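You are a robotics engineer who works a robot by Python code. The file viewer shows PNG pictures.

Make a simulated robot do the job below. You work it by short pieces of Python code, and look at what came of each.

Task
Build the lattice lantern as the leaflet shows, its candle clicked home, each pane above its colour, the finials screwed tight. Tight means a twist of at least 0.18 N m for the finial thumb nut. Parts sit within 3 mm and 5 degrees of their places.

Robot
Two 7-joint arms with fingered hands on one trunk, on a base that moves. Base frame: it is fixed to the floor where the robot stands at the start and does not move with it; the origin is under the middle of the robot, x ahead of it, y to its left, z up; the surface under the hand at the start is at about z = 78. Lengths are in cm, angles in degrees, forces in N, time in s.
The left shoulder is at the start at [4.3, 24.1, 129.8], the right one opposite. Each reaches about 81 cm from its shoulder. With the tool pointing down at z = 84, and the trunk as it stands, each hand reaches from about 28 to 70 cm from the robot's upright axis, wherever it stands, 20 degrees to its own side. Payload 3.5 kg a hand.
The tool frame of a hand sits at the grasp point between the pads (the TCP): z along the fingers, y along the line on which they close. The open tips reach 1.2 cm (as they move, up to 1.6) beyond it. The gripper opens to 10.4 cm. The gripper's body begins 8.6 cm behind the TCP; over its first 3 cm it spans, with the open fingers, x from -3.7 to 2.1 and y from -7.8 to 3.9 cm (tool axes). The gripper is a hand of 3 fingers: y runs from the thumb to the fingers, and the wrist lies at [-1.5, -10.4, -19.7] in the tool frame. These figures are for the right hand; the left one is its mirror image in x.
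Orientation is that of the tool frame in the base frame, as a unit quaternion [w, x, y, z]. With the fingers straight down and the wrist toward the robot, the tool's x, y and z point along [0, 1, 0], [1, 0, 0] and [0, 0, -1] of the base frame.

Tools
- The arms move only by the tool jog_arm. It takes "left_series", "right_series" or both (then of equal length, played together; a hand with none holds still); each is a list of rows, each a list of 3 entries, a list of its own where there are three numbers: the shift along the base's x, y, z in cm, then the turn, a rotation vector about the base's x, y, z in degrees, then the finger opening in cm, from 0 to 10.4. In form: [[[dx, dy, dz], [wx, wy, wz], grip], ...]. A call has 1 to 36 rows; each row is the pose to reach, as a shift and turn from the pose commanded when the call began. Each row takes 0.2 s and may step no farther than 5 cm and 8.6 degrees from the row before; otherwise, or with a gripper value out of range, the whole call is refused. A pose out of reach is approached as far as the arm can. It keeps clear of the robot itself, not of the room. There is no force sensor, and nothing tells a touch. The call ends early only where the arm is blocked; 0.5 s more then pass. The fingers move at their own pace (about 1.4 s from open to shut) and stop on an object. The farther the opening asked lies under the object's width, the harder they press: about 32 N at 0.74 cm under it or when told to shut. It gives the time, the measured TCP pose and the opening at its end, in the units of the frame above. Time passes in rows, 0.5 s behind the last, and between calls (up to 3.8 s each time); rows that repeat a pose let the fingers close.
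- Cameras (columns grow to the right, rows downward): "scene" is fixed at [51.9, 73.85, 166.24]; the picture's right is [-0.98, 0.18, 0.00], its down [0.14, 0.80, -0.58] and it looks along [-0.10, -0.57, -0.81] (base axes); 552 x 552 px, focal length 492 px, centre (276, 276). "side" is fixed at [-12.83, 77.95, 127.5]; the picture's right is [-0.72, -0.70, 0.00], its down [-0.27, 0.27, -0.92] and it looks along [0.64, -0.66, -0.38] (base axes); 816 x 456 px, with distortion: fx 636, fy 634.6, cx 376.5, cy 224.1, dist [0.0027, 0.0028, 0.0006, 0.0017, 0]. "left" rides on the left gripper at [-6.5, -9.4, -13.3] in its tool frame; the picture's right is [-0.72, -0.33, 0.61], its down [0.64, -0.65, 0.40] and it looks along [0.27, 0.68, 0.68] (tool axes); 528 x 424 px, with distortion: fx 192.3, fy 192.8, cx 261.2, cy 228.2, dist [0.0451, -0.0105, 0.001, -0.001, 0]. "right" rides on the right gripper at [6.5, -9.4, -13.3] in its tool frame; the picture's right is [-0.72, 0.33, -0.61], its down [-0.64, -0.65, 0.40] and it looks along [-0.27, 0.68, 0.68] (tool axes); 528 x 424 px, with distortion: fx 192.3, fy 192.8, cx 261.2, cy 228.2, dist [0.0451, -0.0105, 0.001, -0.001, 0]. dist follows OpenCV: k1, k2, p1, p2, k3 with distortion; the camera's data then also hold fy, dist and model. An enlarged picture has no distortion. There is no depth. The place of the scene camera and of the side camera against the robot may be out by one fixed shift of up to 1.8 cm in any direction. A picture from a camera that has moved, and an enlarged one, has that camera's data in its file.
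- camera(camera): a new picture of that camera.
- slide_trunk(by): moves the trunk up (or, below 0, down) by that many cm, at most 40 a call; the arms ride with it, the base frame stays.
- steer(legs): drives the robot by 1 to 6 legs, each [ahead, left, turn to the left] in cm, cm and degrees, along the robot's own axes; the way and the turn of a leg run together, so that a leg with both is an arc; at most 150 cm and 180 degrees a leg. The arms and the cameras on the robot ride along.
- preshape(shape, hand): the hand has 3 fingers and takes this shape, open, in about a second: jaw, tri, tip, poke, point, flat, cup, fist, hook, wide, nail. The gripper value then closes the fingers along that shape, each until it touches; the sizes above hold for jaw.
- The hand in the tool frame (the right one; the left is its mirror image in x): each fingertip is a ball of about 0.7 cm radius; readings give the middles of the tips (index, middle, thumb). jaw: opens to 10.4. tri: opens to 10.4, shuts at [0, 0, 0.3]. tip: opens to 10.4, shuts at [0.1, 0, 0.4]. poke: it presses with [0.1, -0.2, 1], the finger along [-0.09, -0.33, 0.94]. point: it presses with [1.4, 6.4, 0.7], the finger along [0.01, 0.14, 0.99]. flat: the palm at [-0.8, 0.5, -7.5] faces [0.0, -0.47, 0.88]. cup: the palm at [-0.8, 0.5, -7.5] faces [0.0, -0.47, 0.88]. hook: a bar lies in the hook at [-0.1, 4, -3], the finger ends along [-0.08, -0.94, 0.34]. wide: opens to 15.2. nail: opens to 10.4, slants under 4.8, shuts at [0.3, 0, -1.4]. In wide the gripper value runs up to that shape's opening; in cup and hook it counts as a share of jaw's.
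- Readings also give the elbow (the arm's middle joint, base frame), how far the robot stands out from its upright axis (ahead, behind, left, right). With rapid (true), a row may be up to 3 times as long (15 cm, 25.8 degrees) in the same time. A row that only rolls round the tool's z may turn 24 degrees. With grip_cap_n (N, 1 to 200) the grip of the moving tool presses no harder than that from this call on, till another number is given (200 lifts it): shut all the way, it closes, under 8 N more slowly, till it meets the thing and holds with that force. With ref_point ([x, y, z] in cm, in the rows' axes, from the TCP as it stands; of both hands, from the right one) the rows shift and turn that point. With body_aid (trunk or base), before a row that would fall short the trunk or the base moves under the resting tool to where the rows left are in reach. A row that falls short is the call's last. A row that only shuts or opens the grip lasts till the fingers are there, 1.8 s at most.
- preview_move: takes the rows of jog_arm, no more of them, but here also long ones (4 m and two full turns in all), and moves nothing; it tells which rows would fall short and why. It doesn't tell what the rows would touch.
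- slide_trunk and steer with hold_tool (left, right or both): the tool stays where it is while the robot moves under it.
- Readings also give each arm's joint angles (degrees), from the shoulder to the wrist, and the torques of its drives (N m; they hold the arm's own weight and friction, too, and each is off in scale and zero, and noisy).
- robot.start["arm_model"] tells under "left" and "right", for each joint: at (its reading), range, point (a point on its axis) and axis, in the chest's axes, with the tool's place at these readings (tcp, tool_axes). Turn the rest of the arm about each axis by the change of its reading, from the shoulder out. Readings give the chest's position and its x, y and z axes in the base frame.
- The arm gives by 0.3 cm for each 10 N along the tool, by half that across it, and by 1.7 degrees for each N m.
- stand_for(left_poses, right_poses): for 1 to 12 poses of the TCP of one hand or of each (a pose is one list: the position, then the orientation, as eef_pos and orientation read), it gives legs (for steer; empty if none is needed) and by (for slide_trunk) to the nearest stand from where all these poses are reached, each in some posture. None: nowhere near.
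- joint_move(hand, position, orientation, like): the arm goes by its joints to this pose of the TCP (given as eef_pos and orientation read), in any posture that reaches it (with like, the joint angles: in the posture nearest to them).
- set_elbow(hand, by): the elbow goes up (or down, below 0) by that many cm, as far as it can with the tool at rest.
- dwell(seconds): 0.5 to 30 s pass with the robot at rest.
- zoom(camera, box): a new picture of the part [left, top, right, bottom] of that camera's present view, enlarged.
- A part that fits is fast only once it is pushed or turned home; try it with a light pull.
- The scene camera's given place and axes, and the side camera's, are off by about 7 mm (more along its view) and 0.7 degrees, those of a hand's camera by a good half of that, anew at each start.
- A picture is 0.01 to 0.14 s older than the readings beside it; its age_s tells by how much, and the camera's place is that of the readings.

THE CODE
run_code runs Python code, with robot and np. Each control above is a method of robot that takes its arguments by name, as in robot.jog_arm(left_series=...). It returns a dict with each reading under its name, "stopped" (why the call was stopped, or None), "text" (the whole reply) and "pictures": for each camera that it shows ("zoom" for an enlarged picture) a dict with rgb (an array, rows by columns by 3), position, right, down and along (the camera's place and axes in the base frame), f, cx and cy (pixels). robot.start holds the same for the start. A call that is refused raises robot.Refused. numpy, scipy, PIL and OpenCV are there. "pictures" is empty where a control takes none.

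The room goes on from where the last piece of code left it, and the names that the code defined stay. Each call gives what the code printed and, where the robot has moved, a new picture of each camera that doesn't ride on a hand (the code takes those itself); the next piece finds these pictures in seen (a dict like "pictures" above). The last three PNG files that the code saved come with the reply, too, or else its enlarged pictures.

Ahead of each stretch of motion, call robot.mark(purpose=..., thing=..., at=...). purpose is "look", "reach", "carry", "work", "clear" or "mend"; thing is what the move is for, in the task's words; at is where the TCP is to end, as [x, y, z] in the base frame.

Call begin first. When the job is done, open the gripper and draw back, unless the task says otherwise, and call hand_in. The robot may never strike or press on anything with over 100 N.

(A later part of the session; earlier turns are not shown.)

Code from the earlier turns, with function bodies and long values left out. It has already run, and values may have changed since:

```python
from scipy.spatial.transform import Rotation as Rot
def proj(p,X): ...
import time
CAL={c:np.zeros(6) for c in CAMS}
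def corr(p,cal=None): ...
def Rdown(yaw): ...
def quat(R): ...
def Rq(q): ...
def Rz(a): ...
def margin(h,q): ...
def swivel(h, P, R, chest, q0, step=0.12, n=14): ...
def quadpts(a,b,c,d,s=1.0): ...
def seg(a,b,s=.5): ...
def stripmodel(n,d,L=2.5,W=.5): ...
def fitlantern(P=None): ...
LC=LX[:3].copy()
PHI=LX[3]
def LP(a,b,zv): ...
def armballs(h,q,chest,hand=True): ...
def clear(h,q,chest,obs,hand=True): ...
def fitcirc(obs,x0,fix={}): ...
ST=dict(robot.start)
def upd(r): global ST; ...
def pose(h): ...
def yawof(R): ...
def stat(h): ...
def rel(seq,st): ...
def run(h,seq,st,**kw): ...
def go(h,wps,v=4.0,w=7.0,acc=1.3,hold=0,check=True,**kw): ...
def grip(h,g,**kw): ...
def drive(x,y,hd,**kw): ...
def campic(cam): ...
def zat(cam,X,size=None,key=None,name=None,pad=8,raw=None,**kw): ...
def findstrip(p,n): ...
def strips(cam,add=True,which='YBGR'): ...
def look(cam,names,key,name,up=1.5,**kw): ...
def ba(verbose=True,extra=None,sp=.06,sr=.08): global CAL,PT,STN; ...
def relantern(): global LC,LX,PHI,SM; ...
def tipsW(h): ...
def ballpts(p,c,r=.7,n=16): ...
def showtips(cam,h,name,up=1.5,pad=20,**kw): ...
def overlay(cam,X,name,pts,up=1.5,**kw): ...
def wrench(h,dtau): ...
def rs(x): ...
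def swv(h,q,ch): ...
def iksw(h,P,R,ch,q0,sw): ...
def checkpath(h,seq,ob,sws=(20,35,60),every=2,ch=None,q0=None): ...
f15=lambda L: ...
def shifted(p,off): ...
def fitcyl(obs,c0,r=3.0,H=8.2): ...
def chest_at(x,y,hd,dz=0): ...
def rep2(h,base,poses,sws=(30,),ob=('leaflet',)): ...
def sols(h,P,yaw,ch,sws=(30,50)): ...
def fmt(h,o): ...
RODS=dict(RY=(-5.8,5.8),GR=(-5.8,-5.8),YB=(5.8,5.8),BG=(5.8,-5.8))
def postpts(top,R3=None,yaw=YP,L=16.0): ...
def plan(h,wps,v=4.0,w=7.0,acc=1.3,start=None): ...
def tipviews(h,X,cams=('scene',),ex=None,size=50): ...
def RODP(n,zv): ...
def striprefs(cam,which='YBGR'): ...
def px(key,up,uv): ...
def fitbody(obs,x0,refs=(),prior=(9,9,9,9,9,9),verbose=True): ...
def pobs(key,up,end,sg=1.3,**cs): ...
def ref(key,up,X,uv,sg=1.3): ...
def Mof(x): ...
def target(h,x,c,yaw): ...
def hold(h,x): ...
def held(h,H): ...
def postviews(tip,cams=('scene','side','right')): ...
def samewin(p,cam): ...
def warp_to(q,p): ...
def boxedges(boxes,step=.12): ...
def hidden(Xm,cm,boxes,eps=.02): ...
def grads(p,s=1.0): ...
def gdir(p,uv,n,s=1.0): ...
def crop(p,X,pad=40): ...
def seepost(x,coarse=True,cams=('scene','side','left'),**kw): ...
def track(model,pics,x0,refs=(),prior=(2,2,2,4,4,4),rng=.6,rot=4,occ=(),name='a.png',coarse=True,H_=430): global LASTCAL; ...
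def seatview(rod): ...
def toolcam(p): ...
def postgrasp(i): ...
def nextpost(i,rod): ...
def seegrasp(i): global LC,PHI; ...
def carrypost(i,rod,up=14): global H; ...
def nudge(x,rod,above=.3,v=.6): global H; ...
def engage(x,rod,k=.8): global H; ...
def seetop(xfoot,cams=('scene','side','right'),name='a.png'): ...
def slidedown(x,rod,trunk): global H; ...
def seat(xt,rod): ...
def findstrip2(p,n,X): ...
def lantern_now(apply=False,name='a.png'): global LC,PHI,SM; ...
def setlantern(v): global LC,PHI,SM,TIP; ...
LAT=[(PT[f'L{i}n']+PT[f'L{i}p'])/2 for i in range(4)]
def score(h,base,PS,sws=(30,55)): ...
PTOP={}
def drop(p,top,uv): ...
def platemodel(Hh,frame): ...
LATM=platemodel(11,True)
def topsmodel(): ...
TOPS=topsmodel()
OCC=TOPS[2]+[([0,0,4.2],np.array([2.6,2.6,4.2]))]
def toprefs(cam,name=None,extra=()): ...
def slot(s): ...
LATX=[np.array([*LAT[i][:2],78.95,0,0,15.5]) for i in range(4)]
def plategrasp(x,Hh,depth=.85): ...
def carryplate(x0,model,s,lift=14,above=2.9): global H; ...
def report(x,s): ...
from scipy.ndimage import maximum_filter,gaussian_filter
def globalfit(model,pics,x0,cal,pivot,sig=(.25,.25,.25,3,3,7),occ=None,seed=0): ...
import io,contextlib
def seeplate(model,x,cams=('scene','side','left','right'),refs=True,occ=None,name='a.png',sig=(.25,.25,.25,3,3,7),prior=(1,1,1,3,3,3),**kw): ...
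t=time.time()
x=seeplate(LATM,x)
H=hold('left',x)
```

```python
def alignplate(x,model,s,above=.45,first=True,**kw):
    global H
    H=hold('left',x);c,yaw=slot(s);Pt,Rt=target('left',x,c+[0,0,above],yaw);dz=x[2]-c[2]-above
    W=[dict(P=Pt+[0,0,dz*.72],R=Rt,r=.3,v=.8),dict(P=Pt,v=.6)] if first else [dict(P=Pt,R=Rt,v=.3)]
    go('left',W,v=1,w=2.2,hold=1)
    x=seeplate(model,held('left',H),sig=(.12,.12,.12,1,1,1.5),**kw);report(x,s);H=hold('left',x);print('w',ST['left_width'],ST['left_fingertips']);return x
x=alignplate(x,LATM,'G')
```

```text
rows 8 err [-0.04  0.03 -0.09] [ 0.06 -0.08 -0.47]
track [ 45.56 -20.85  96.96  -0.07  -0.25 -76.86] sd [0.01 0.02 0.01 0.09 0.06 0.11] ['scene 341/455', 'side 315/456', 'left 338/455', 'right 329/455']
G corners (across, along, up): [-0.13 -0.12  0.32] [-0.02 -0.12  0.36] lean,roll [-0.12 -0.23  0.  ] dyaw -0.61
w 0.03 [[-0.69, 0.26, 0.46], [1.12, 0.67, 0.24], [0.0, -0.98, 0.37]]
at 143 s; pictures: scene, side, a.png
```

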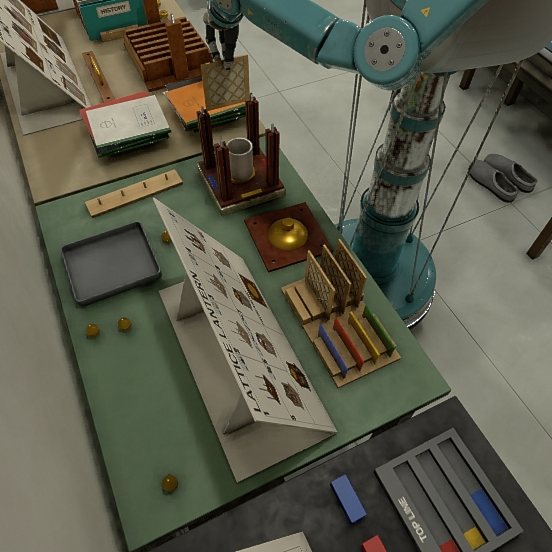

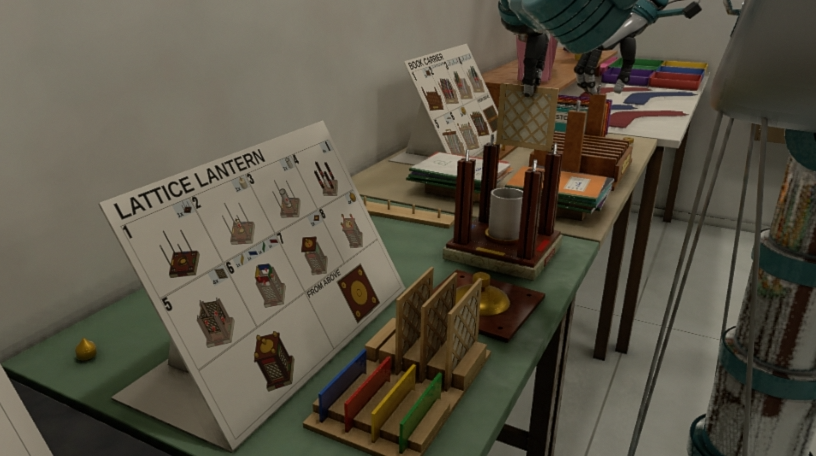

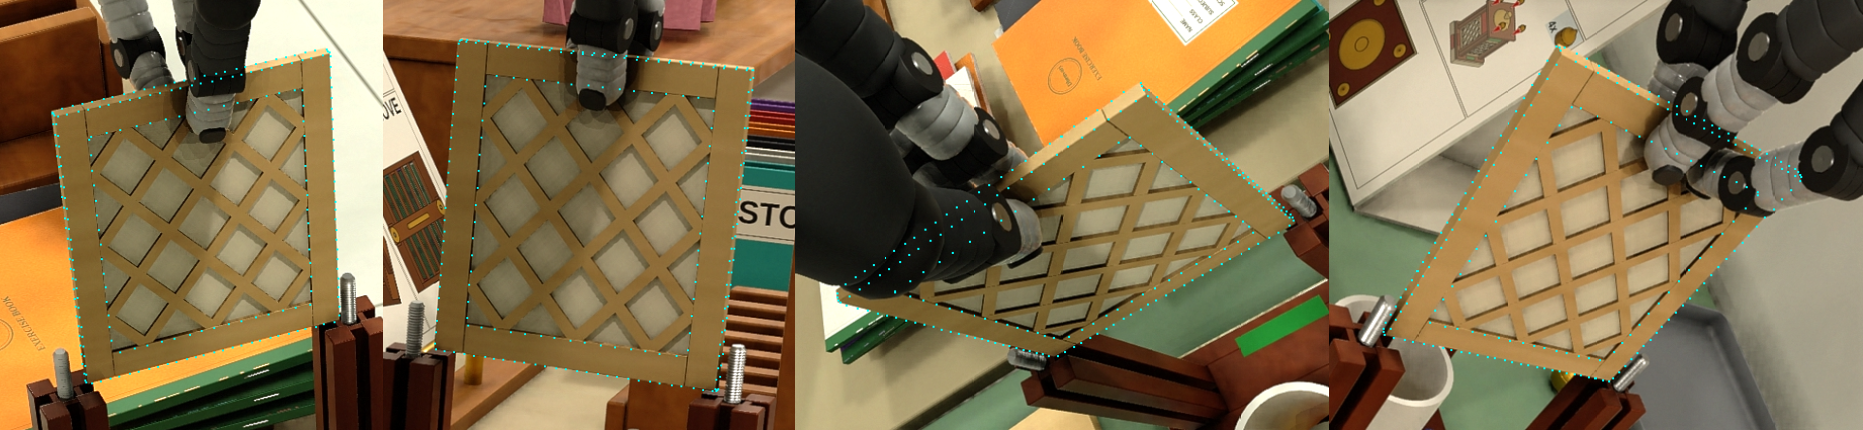

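```python
def okplate(x,s,ta=.08,tl=.11):
    c,yaw=slot(s);M=Mof(x);E=np.array([Rz(-yaw)@(x[:3]+M@[0,b,0]-c)-[0,b,0] for b in(-5.12,5.12)]);return np.abs(E[:,0]).max()<ta and np.abs(E[:,1]).max()<tl
def enter(x,model,s,k=.5,depth=1.1):
    global H
    c,yaw=slot(s);P,R=pose('left');d=(c-x[:3])*[k,k,0];tau0=np.array(ST['left_joint torques']);dz=c[2]-depth-x[2]
    go('left',[dict(P=P+d+[0,0,-.1],r=.1),dict(P=P+d+[0,0,dz])],v=.5);print('F',wrench('left',np.array(ST['left_joint torques'])-tau0))
    xh=held('left',H);x=seeplate(model,xh+[0,0,.3,0,0,0],sig=(.12,.12,.45,1.5,1.5,1.5));report(x,s);print('slip',x[2]-xh[2]);H=hold('left',x);return x
x=alignplate(x,LATM,'G',above=.2,first=False)
if okplate(x,'G'): x=enter(x,LATM,'G')
```

```text
rows 3 err [-0.01  0.09  0.2 ] [-0.08 -0.14 -0.16]
track [ 45.7  -20.87  96.9   -0.04  -0.19 -76.45] sd [0.01 0.02 0.01 0.09 0.06 0.11] ['scene 352/455', 'side 320/456', 'left 337/455', 'right 333/455']
G corners (across, along, up): [-0.05  0.    0.26] [-0.01  0.    0.29] lean,roll [-0.08 -0.18  0.  ] dyaw -0.20
w 0.03 [[-0.69, 0.26, 0.46], [1.12, 0.67, 0.24], [0.0, -0.98, 0.37]]
rows 3 err [ 0.09 -0.08 -0.02] [0. 0. 0.]
F [-0.11 -0.28 -0.97]
track [ 45.76 -20.94  95.73   0.15  -0.05 -76.58] sd [0.01 0.02 0.01 0.1  0.07 0.12] ['scene 334/450', 'side 278/450', 'left 317/453', 'right 300/450']
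G corners (across, along, up): [ 0.02  0.05 -0.9 ] [ 0.08  0.05 -0.88] lean,roll [ 0.14 -0.08  0.  ] dyaw -0.33
slip 0.2327573084879333
at 145 s; pictures: scene, side, a.png
```

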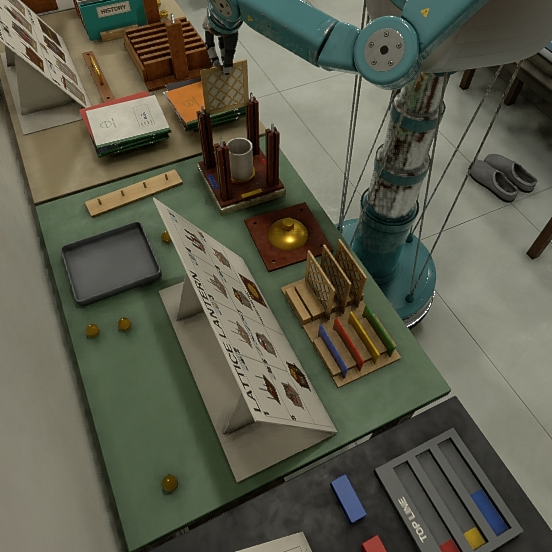

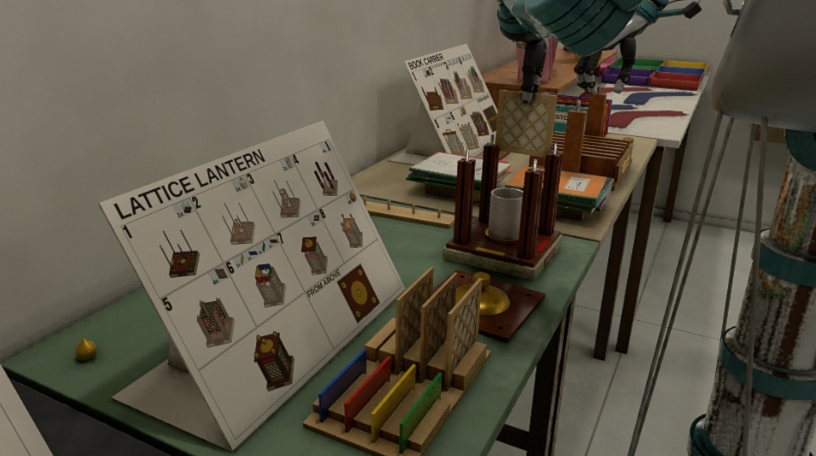

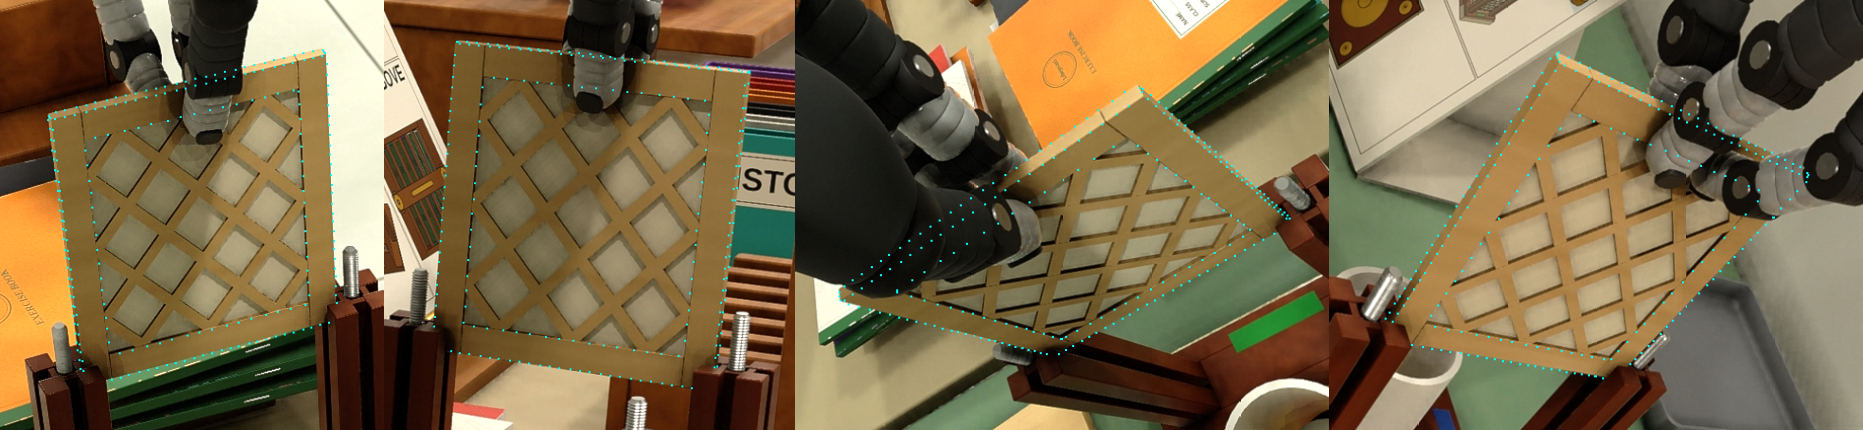

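```python
def lowerplate(x,model,s,zb,over=.18,cams=('scene','side','left','right')):
    global H
    c,yaw=slot(s);H=hold('left',x);tau0=np.array(ST['left_joint torques'])
    Pt,Rt=target('left',x,[c[0],c[1],zb-over],yaw);P,R=pose('left')
    W=[dict(P=[Pt[0],Pt[1],P[2]-min(2,(P[2]-Pt[2])*.4)],R=Rt,r=.5,v=1.2),dict(P=Pt+[0,0,.9],r=.3),dict(P=Pt,v=.5)]
    go('left',W,v=2.5);print('F',wrench('left',np.array(ST['left_joint torques'])-tau0))
    xh=held('left',H);x=seeplate(model,np.array([c[0],c[1],zb+.1,0,0,yaw]),cams=cams,sig=(.05,.05,.3,.3,.3,.4),prior=(.1,.1,1,.5,.5,.5));print('bottom z %.2f'%x[2],'want',zb,'by arm %.2f'%xh[2]);return x
x=lowerplate(x,LATM,'G',81.43)
```

```text
rows 9 err [-0.03 -0.16 -0.03] [ 0.06 -0.18  0.14]
F [0.63 2.44 7.14]
track [ 45.61 -20.99  81.45   0.13  -0.06 -75.93] sd [0.02 0.02 0.02 0.12 0.13 0.14] ['scene 232/314', 'side 132/249', 'left 290/403', 'right 210/312']
bottom z 81.45 want 81.43 by arm 81.22
at 147 s; pictures: scene, side, a.png
```

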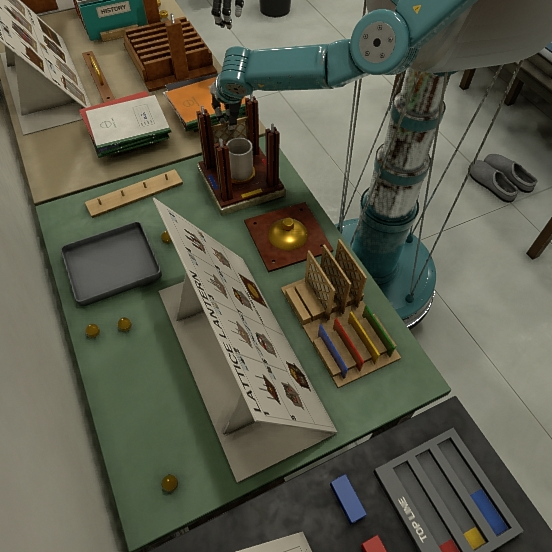

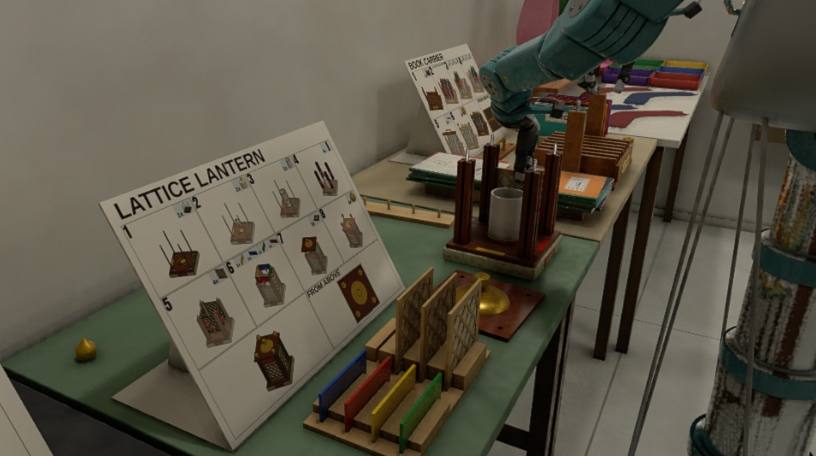

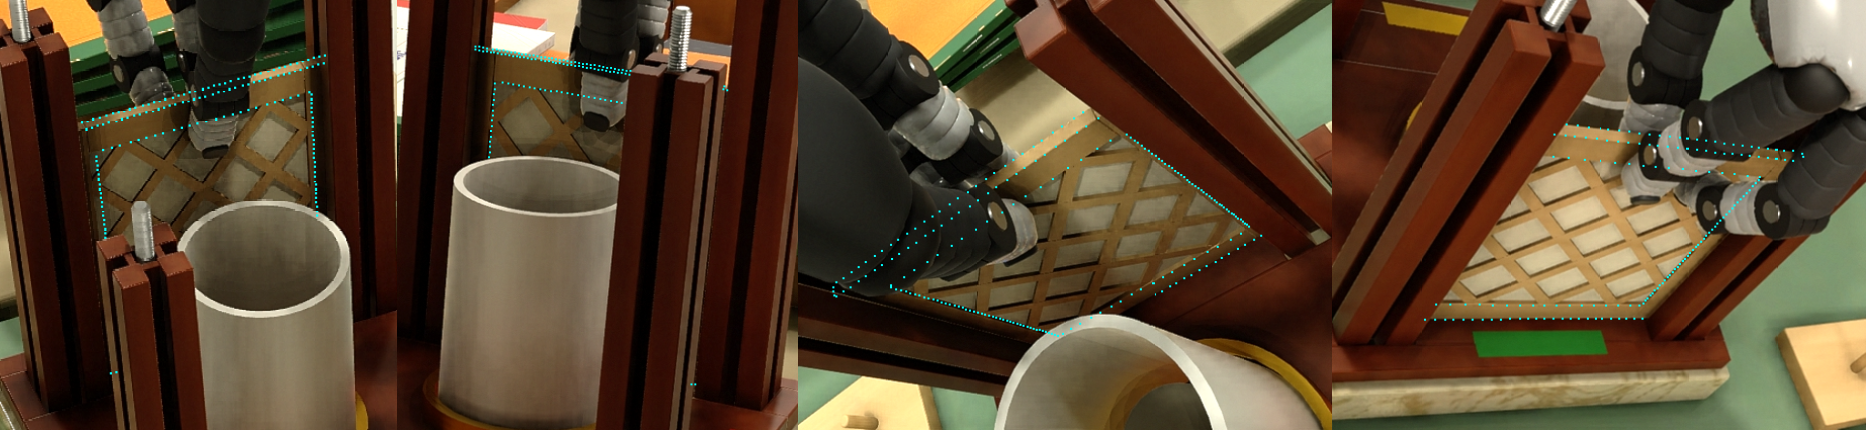

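```python
def fetchplate(x0,Hh,thing,depth=.85,pre=3,opening=2.0):
    P,R=pose('left');Rg=Rdown(x0[5]+pre);Pg=x0[:3]+Mof(x0)@[0,0,Hh-depth+.35]-Rg@[.1,-.15,0]
    robot.mark(purpose='clear',thing=thing,at=[P[0],P[1],102])
    grip('left',opening)
    robot.mark(purpose='reach',thing=thing,at=Pg.tolist())
    Rm=Rot.from_rotvec(.6*Rot.from_matrix(Rg@R.T).as_rotvec()).as_matrix()@R
    go('left',[dict(P=[P[0],P[1],103.5],r=2.5),dict(P=[P[0]*.45+Pg[0]*.55,3,103.5],R=Rm,r=9),dict(P=[Pg[0],Pg[1]-1,Pg[2]+9],R=Rg,r=4),dict(P=Pg+[0,0,3],r=1),dict(P=Pg,v=1.5)],hold=1)
    P,R=pose('left');t=R.T@(x0[:3]+[0,0,Hh]-P);print('plate top in tool',t)
    if abs(t[1]+.15)>.45: raise RuntimeError('off')
    grip('left',0,grip_cap_n=5);print('w',ST['left_width'],ST['left_fingertips'])
def carryplate(x0,model,s,thing,lift=14,above=2.9,dyaw=-2.5):
    global H
    x0=x0+[0,0,0,0,0,dyaw];H=hold('left',x0);P,R=pose('left');c,yaw=slot(s)
    robot.mark(purpose='carry',thing=thing,at=[c[0],c[1],91.9 if model is LATM else 95.9])
    Pt,Rt=target('left',x0,c+[0,0,above],yaw)
    W=[dict(P=P+[0,0,3.5],v=2,r=1),dict(P=P+[0,-1,lift],r=6),dict(P=[Pt[0]*.6+P[0]*.4,2,Pt[2]+.8],R=Rot.from_rotvec(.55*Rot.from_matrix(Rt@R.T).as_rotvec()).as_matrix()@R,r=8),dict(P=Pt+[0,0,.9],R=Rt,r=.9),dict(P=Pt,v=.7)]
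    go('left',W,hold=1);stat('left')
    x=seeplate(model,held('left',H));report(x,s);H=hold('left',x);return x
fetchplate(LATX[1],11,'lattice panel')
x=carryplate(LATX[1],LATM,'B','lattice panel')
```

```text
rows 23 err [0.17 0.01 0.08] [ 0.4  -0.43 -0.11]
plate top in tool [ 0.14 -0.32 -0.42]
w 0.06 [[-0.63, 0.59, 0.39], [1.09, 0.83, 0.42], [-0.04, -0.8, 0.27]]
rows 18 err [-0.06 -0.14  0.09] [-0.36 -0.31  0.16]
left t 158.0 P [ 50.22 -14.   110.15] yaw 19.13 ztilt [ 0.67 -0.05] w 0.0 elbow [20.88, 2.56, 121.22] 
   q [35.7, 0.5, -44.6, 88.8, -8.0, -94.8, 58.6] tau [9.17, -3.0, 1.75, 4.47, -0.76, 0.51, 0.06] 
   tips [[-0.69, 0.61, 0.38], [1.12, 0.6, 0.45], [-0.06, -0.94, 0.31]] chest [0.52, -19.93, 145.11] base [0.11, -19.95, 1.8]
track [ 49.48 -14.22  99.75  -1.32   3.31  21.02] sd [0.01 0.02 0.02 0.08 0.07 0.08] ['scene 348/455', 'side 328/455', 'left 283/455', 'right 294/455']
B corners (across, along, up): [ 0.1  -0.19  3.13] [-1.23 -0.28  3.13] lean,roll [3.53 0.51 0.  ] dyaw 7.45
at 158 s; pictures: scene, side, a.png
```

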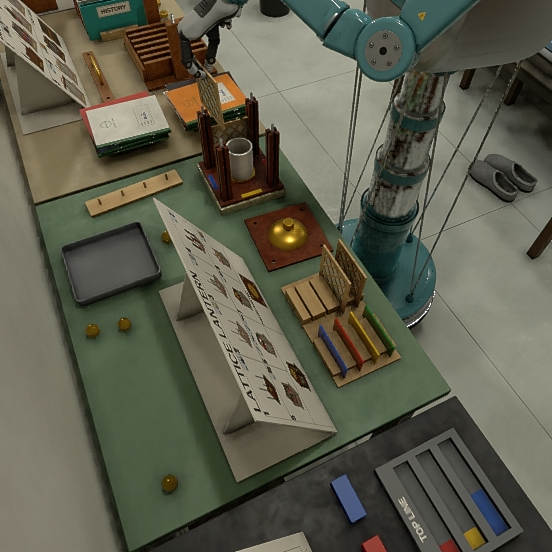

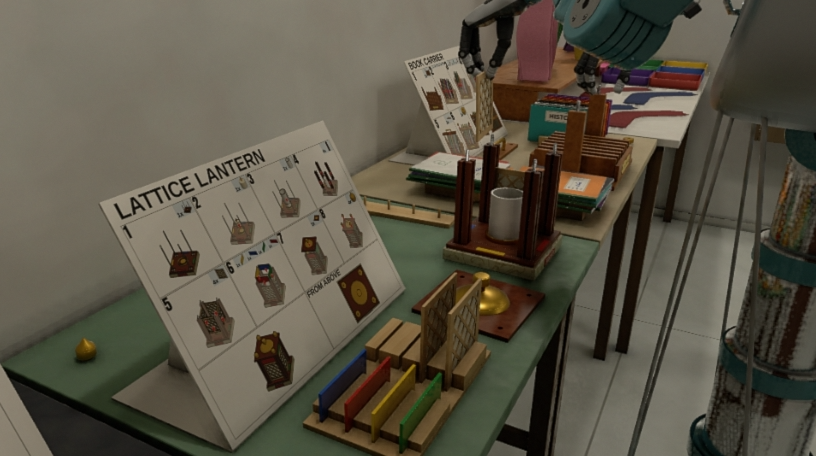

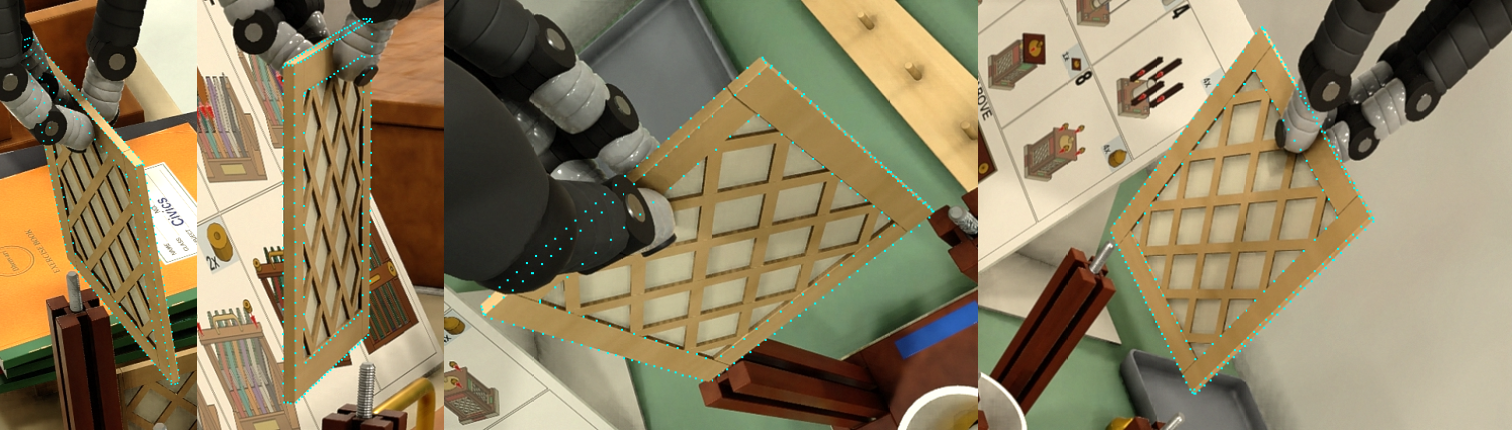

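```python
import inspect
print(x, pose('left'))
```

```text
[ 49.48 -14.22  99.75  -1.32   3.31  21.02] (array([ 50.22, -14.  , 110.15]), array([[-0.33,  0.94,  0.01],
       [ 0.94,  0.33, -0.  ],
       [-0.  ,  0.01, -1.  ]]))
at 158 s; pictures: none, as the robot has not moved
```

```python
robot.mark(purpose='carry',thing='lattice panel',at=[50.1,-13.8,91.9])
x=alignplate(x,LATM,'B')
print(okplate(x,'B'))
```

```text
rows 10 err [0.03 0.15 0.06] [ 0.07  0.2  -0.13]
track [ 49.96 -13.81  97.08  -0.06   0.28  13.44] sd [0.01 0.02 0.02 0.08 0.07 0.08] ['scene 343/455', 'side 323/455', 'left 297/455', 'right 332/455']
B corners (across, along, up): [-0.    0.04  0.46] [0.02 0.04 0.47] lean,roll [ 0.28 -0.01  0.  ] dyaw -0.13
w 0.0 [[-0.69, 0.61, 0.38], [1.12, 0.6, 0.45], [-0.06, -0.94, 0.31]]
True
at 160 s; pictures: scene, side, a.png
```

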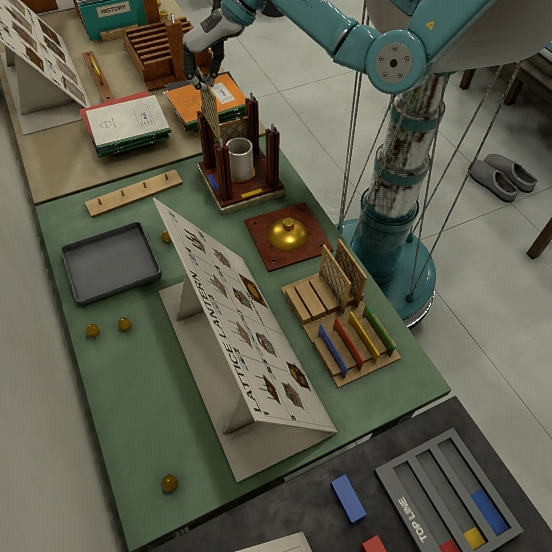

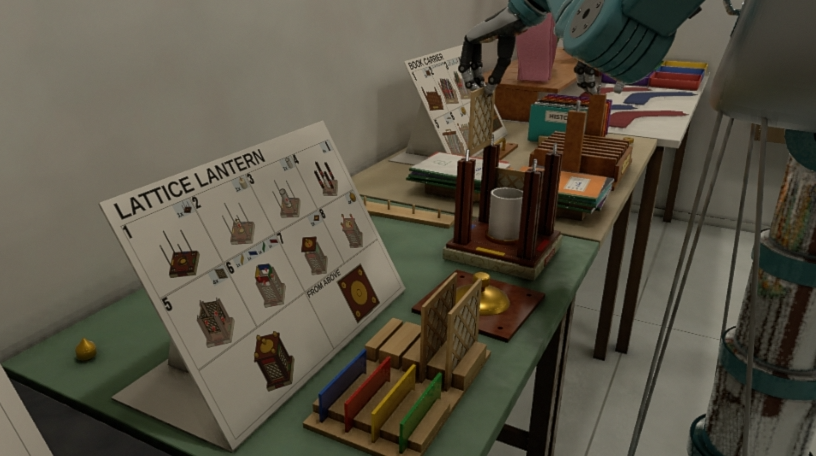

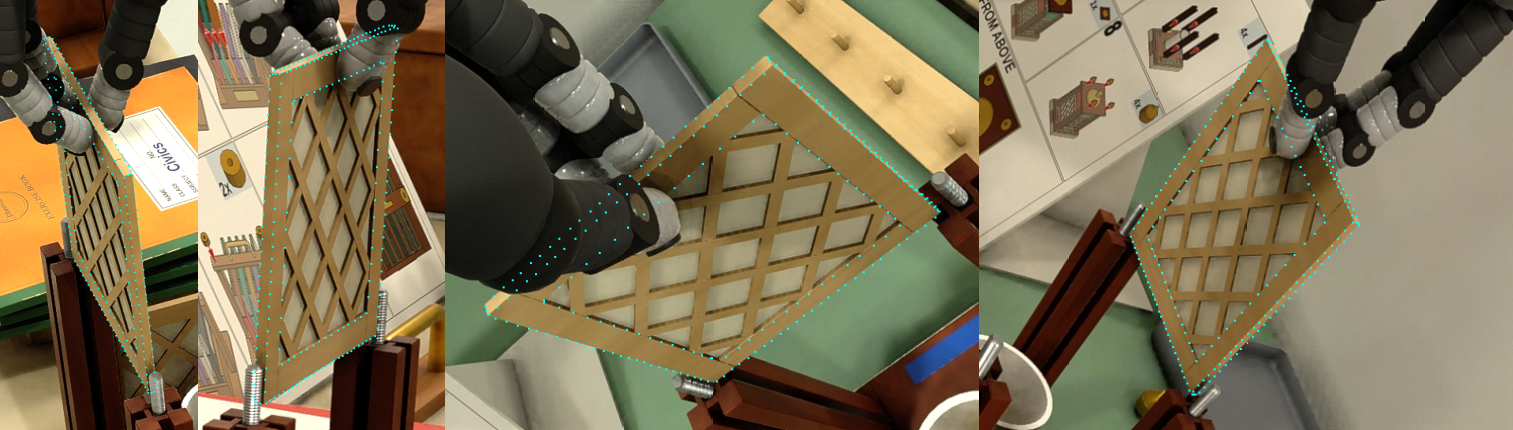

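```python
x=enter(x,LATM,'B')
```

```text
rows 4 err [-0.04  0.09 -0.1 ] [-0.09  0.07 -0.  ]
F [-0.73  0.17  0.79]
track [ 49.97 -13.76  95.39  -0.37   0.2   13.43] sd [0.01 0.02 0.02 0.08 0.07 0.08] ['scene 333/450', 'side 288/450', 'left 290/450', 'right 318/450']
B corners (across, along, up): [ 0.02  0.1  -1.2 ] [ 0.04  0.1  -1.26] lean,roll [0.28 0.31 0.  ] dyaw -0.15
slip -0.03685143485276399
at 161 s; pictures: scene, side, a.png
```

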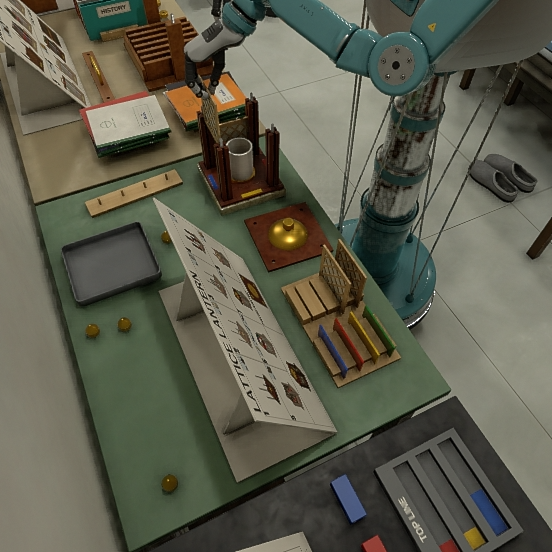

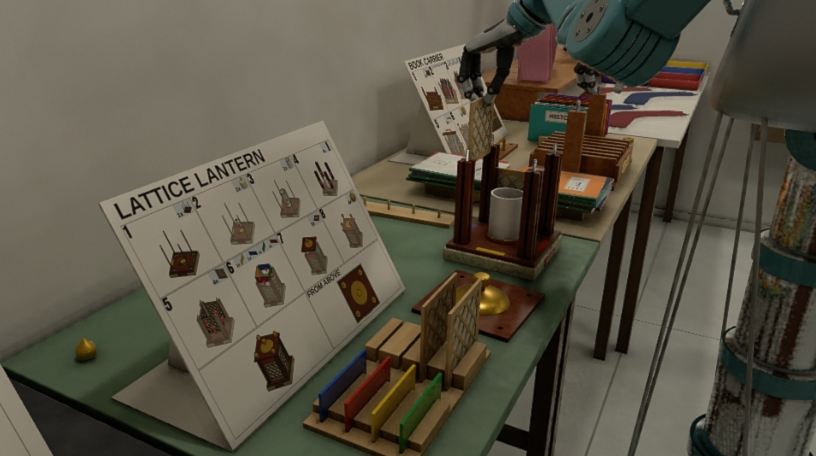

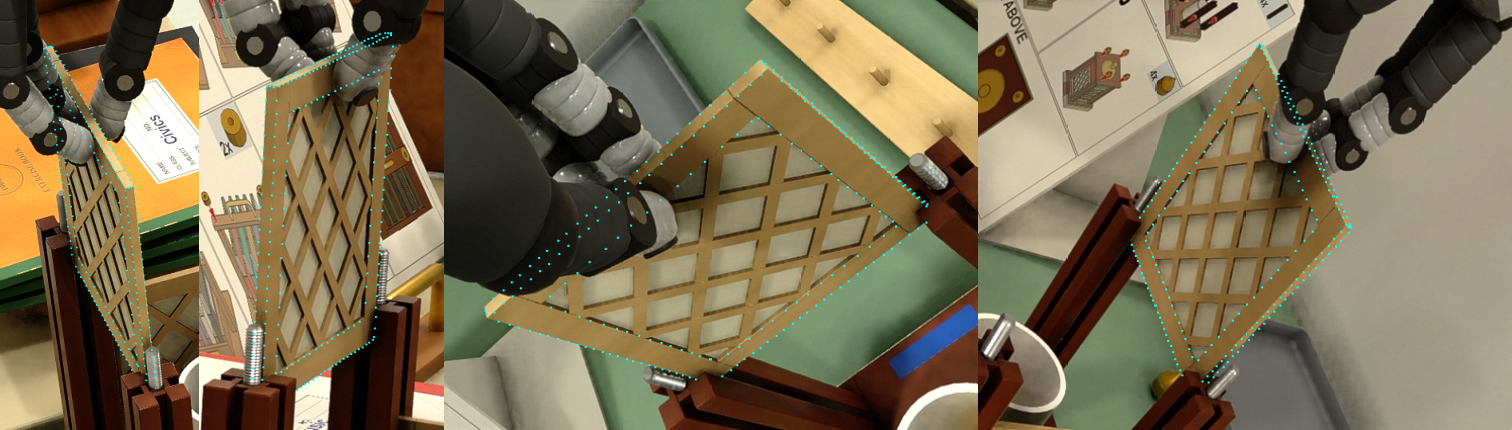

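```python
x=lowerplate(x,LATM,'B',81.43)
```

```text
rows 9 err [ 0.09 -0.32  0.16] [ 0.05 -0.    0.03]
F [1.33 0.92 3.44]
track [ 50.1  -14.05  81.43  -0.41  -0.01  12.58] sd [0.02 0.02 0.02 0.19 0.09 0.14] ['scene 149/315', 'side 175/314', 'left 304/445', 'right 218/372']
bottom z 81.43 want 81.43 by arm 81.41
at 163 s; pictures: scene, side, a.png
```

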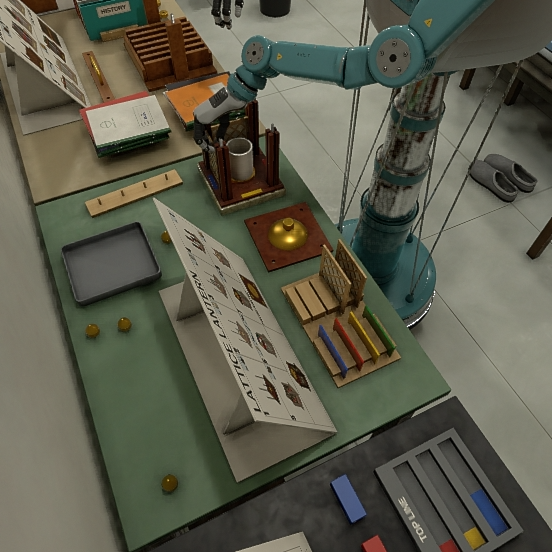

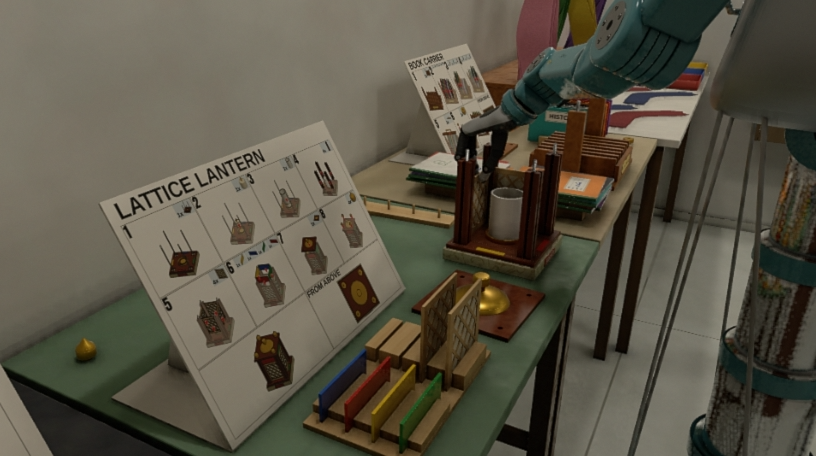

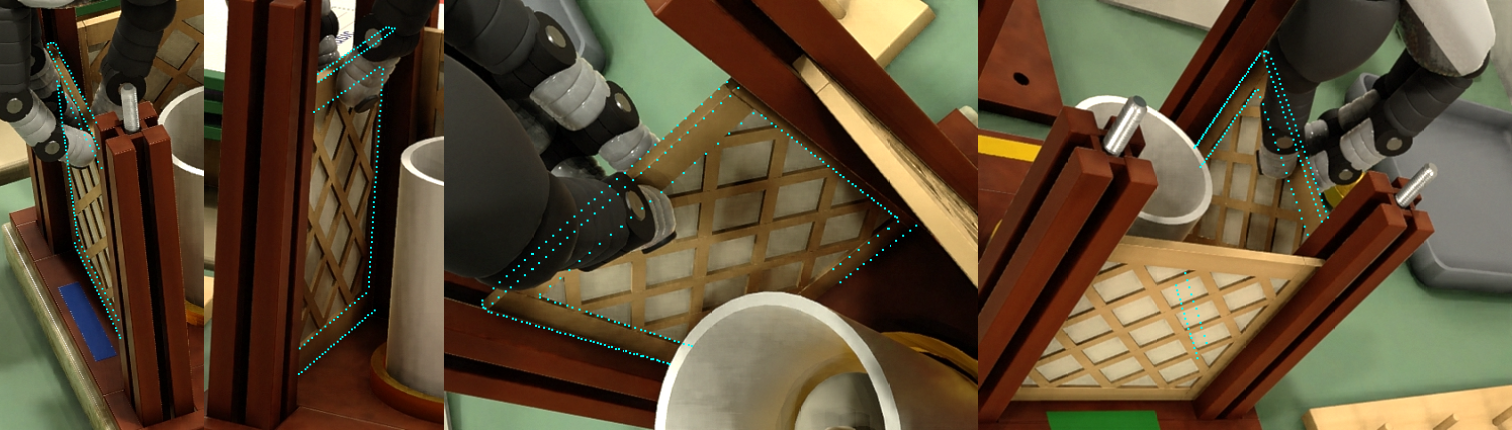

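```python
fetchplate(LATX[2],11,'lattice panel',pre=0)
stat('left')
```

```text
rows 20 err [-0.06 -0.23  0.04] [0.07 0.09 0.19]
plate top in tool [ 0.3  -0.03 -0.46]
w 0.44 [[-0.62, 0.71, 0.25], [1.03, 0.81, 0.26], [-0.02, -0.81, 0.22]]
left t 170.5 P [30.54 20.68 89.47] yaw 15.69 ztilt [-0.16 -0.02] w 0.44 elbow [-1.39, 26.99, 125.29] 
   q [-13.9, 51.8, -27.9, 96.2, -0.3, -36.3, 67.9] tau [2.77, 8.64, 3.02, 2.84, -0.41, 0.38, 0.04] 
   tips [[-0.62, 0.71, 0.25], [1.03, 0.81, 0.26], [-0.02, -0.81, 0.22]] chest [0.52, -19.93, 145.15] base [0.11, -19.95, 1.8]
at 171 s; pictures: scene, side
```

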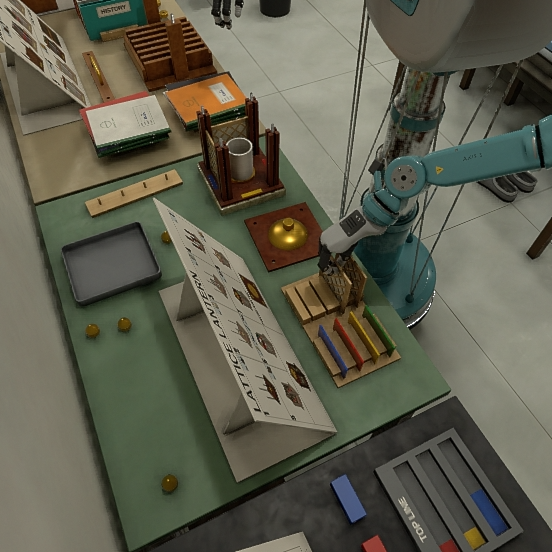

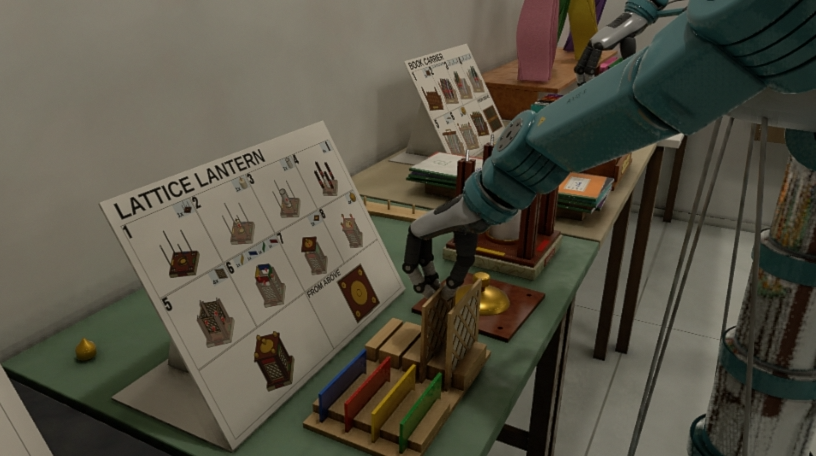

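```python
v=lantern_now(name='a.png')
print(LC,PHI,PTOP)
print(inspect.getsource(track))
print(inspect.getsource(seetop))
print(TOPS.__class__, len(TOPS))
C=np.array([PTOP[n][:3]+[a,b,0] for n in RODS for a,b in((1,1),(-1,-1))])
p=zat('scene',C,size=92)
r=track(TOPS,[p],[*LC,0,0,PHI],[],prior=(.3,.3,1e-3,1e-3,1e-3,2),rng=.45,rot=0,name='b.png',occ=[])
print(r)
```

```text
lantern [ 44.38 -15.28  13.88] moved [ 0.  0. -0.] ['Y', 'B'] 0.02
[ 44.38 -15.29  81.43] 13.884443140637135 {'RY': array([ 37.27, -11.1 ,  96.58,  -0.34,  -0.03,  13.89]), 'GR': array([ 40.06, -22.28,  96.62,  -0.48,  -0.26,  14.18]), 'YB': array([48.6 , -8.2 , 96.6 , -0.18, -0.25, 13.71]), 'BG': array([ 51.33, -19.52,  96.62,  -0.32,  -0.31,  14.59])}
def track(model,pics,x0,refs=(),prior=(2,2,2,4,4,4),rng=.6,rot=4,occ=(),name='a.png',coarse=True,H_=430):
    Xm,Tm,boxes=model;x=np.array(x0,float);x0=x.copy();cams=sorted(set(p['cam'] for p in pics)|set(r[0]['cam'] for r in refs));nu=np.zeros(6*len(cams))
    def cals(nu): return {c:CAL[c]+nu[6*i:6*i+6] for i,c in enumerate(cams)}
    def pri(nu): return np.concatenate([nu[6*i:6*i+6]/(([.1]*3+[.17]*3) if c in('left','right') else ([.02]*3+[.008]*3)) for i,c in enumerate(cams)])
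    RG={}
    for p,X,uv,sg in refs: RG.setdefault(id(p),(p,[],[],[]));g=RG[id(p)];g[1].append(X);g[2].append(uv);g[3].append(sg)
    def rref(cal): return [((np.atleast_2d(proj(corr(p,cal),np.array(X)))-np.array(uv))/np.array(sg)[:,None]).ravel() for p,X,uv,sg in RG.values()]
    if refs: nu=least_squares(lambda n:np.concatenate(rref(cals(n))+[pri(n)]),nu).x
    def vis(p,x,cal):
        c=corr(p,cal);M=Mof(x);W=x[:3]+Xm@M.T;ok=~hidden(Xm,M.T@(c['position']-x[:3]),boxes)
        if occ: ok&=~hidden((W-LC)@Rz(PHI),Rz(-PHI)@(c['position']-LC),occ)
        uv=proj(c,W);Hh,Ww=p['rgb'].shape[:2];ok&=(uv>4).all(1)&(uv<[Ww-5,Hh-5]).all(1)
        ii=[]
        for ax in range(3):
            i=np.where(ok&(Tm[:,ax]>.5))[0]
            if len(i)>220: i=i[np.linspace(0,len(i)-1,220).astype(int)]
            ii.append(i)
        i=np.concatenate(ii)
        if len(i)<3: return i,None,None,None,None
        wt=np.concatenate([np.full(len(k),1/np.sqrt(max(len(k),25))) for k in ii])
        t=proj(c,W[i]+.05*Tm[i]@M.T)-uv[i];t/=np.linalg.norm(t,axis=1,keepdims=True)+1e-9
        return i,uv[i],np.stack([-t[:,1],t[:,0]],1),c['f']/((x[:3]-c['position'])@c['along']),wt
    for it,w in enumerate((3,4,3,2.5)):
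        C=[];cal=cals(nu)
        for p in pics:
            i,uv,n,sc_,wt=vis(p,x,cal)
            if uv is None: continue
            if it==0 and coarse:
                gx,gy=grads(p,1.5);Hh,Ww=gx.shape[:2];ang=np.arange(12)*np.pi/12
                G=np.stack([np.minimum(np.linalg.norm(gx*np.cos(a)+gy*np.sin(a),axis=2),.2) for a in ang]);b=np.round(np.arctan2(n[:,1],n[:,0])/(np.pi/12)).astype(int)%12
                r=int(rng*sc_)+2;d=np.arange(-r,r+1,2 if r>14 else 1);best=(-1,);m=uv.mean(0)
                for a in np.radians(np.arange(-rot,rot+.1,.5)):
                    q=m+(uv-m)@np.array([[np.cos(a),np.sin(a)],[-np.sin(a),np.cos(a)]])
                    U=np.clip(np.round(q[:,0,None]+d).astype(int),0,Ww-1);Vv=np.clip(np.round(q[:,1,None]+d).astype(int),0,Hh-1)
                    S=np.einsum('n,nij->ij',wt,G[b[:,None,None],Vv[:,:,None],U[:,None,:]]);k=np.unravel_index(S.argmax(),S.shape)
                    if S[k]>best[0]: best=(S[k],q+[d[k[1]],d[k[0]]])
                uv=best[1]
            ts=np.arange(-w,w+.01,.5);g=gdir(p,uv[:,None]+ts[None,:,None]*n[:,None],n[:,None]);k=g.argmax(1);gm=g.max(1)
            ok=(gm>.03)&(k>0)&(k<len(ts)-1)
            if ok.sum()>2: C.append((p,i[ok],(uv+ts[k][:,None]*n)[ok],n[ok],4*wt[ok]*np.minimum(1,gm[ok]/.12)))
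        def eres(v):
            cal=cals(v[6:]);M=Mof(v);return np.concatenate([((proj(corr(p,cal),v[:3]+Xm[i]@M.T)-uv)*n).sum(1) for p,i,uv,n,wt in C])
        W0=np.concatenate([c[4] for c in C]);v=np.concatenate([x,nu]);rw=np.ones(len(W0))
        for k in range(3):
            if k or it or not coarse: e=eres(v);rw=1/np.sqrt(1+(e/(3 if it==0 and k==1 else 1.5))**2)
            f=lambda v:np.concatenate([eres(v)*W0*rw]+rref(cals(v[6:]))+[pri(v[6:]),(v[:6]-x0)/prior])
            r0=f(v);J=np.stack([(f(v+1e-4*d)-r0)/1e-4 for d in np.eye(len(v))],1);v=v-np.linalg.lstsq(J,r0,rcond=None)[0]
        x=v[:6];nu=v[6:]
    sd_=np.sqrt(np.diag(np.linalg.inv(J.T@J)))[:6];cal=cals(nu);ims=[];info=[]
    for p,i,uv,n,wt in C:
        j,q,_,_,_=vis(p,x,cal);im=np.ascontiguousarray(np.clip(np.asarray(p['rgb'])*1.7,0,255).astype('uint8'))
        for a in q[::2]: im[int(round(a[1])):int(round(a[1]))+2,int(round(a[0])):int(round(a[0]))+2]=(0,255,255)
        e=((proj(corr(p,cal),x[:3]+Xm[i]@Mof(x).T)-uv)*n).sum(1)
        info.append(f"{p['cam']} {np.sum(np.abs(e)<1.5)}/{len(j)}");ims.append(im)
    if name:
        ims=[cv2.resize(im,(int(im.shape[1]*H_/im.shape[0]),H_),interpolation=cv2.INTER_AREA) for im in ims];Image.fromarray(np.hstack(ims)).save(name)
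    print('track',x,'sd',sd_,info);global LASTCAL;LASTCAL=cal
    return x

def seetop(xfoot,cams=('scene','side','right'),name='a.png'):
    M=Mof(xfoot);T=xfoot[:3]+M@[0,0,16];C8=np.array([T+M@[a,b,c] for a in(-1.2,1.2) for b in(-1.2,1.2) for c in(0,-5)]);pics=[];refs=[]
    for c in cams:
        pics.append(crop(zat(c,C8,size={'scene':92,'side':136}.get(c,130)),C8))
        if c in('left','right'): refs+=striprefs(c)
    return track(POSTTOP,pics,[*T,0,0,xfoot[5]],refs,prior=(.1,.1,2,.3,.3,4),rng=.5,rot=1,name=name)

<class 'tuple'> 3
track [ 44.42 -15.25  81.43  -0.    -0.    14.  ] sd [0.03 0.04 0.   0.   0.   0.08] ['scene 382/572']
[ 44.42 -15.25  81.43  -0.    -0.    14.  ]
at 171 s; pictures: a.png, b.png
```

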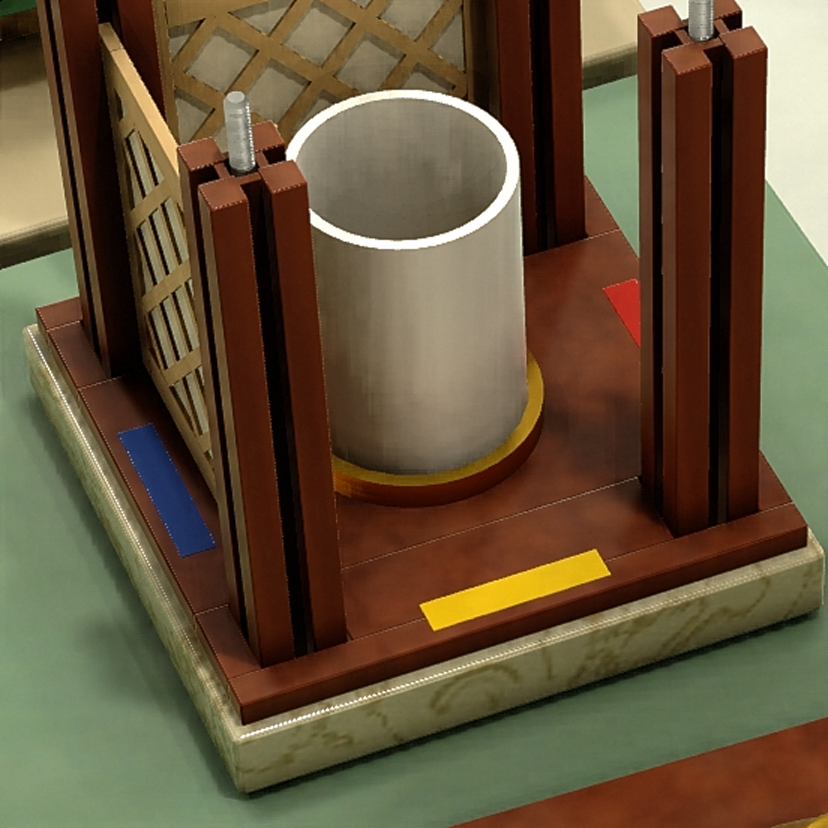

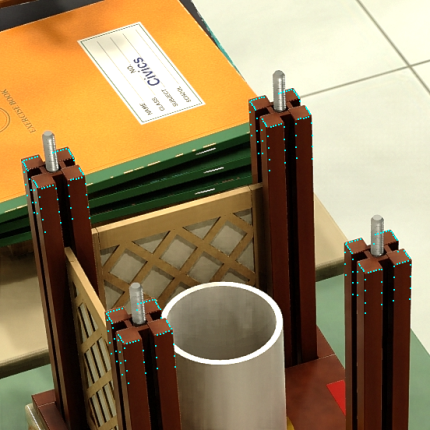

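```python
x=carryplate(LATX[2],LATM,'R','lattice panel',dyaw=0)
```

```text
rows 18 err [-0.06  0.36 -0.07] [-0.03 -0.41 -0.18]
left t 174.4 P [ 38.7  -16.6  109.97] yaw 14.06 ztilt [ 0.25 -0.05] w 0.25 elbow [16.47, 5.28, 118.95] 
   q [27.2, 6.0, -57.2, 111.6, -9.7, -106.9, 65.1] tau [6.84, -2.72, 2.22, 4.73, -0.67, 0.43, 0.01] 
   tips [[-0.62, 0.71, 0.25], [1.16, 0.62, 0.24], [-0.01, -0.78, 0.3]] chest [0.52, -19.92, 145.13] base [0.11, -19.95, 1.8]
track [ 38.38 -16.35  99.71   0.81   1.17  12.79] sd [0.01 0.02 0.02 0.08 0.07 0.07] ['scene 358/455', 'side 312/455', 'left 266/455', 'right 331/450']
R corners (across, along, up): [-0.31  0.4   3.  ] [-0.08  0.4   3.19] lean,roll [ 0.94 -1.07  0.  ] dyaw -1.26
at 174 s; pictures: scene, side, a.png
```

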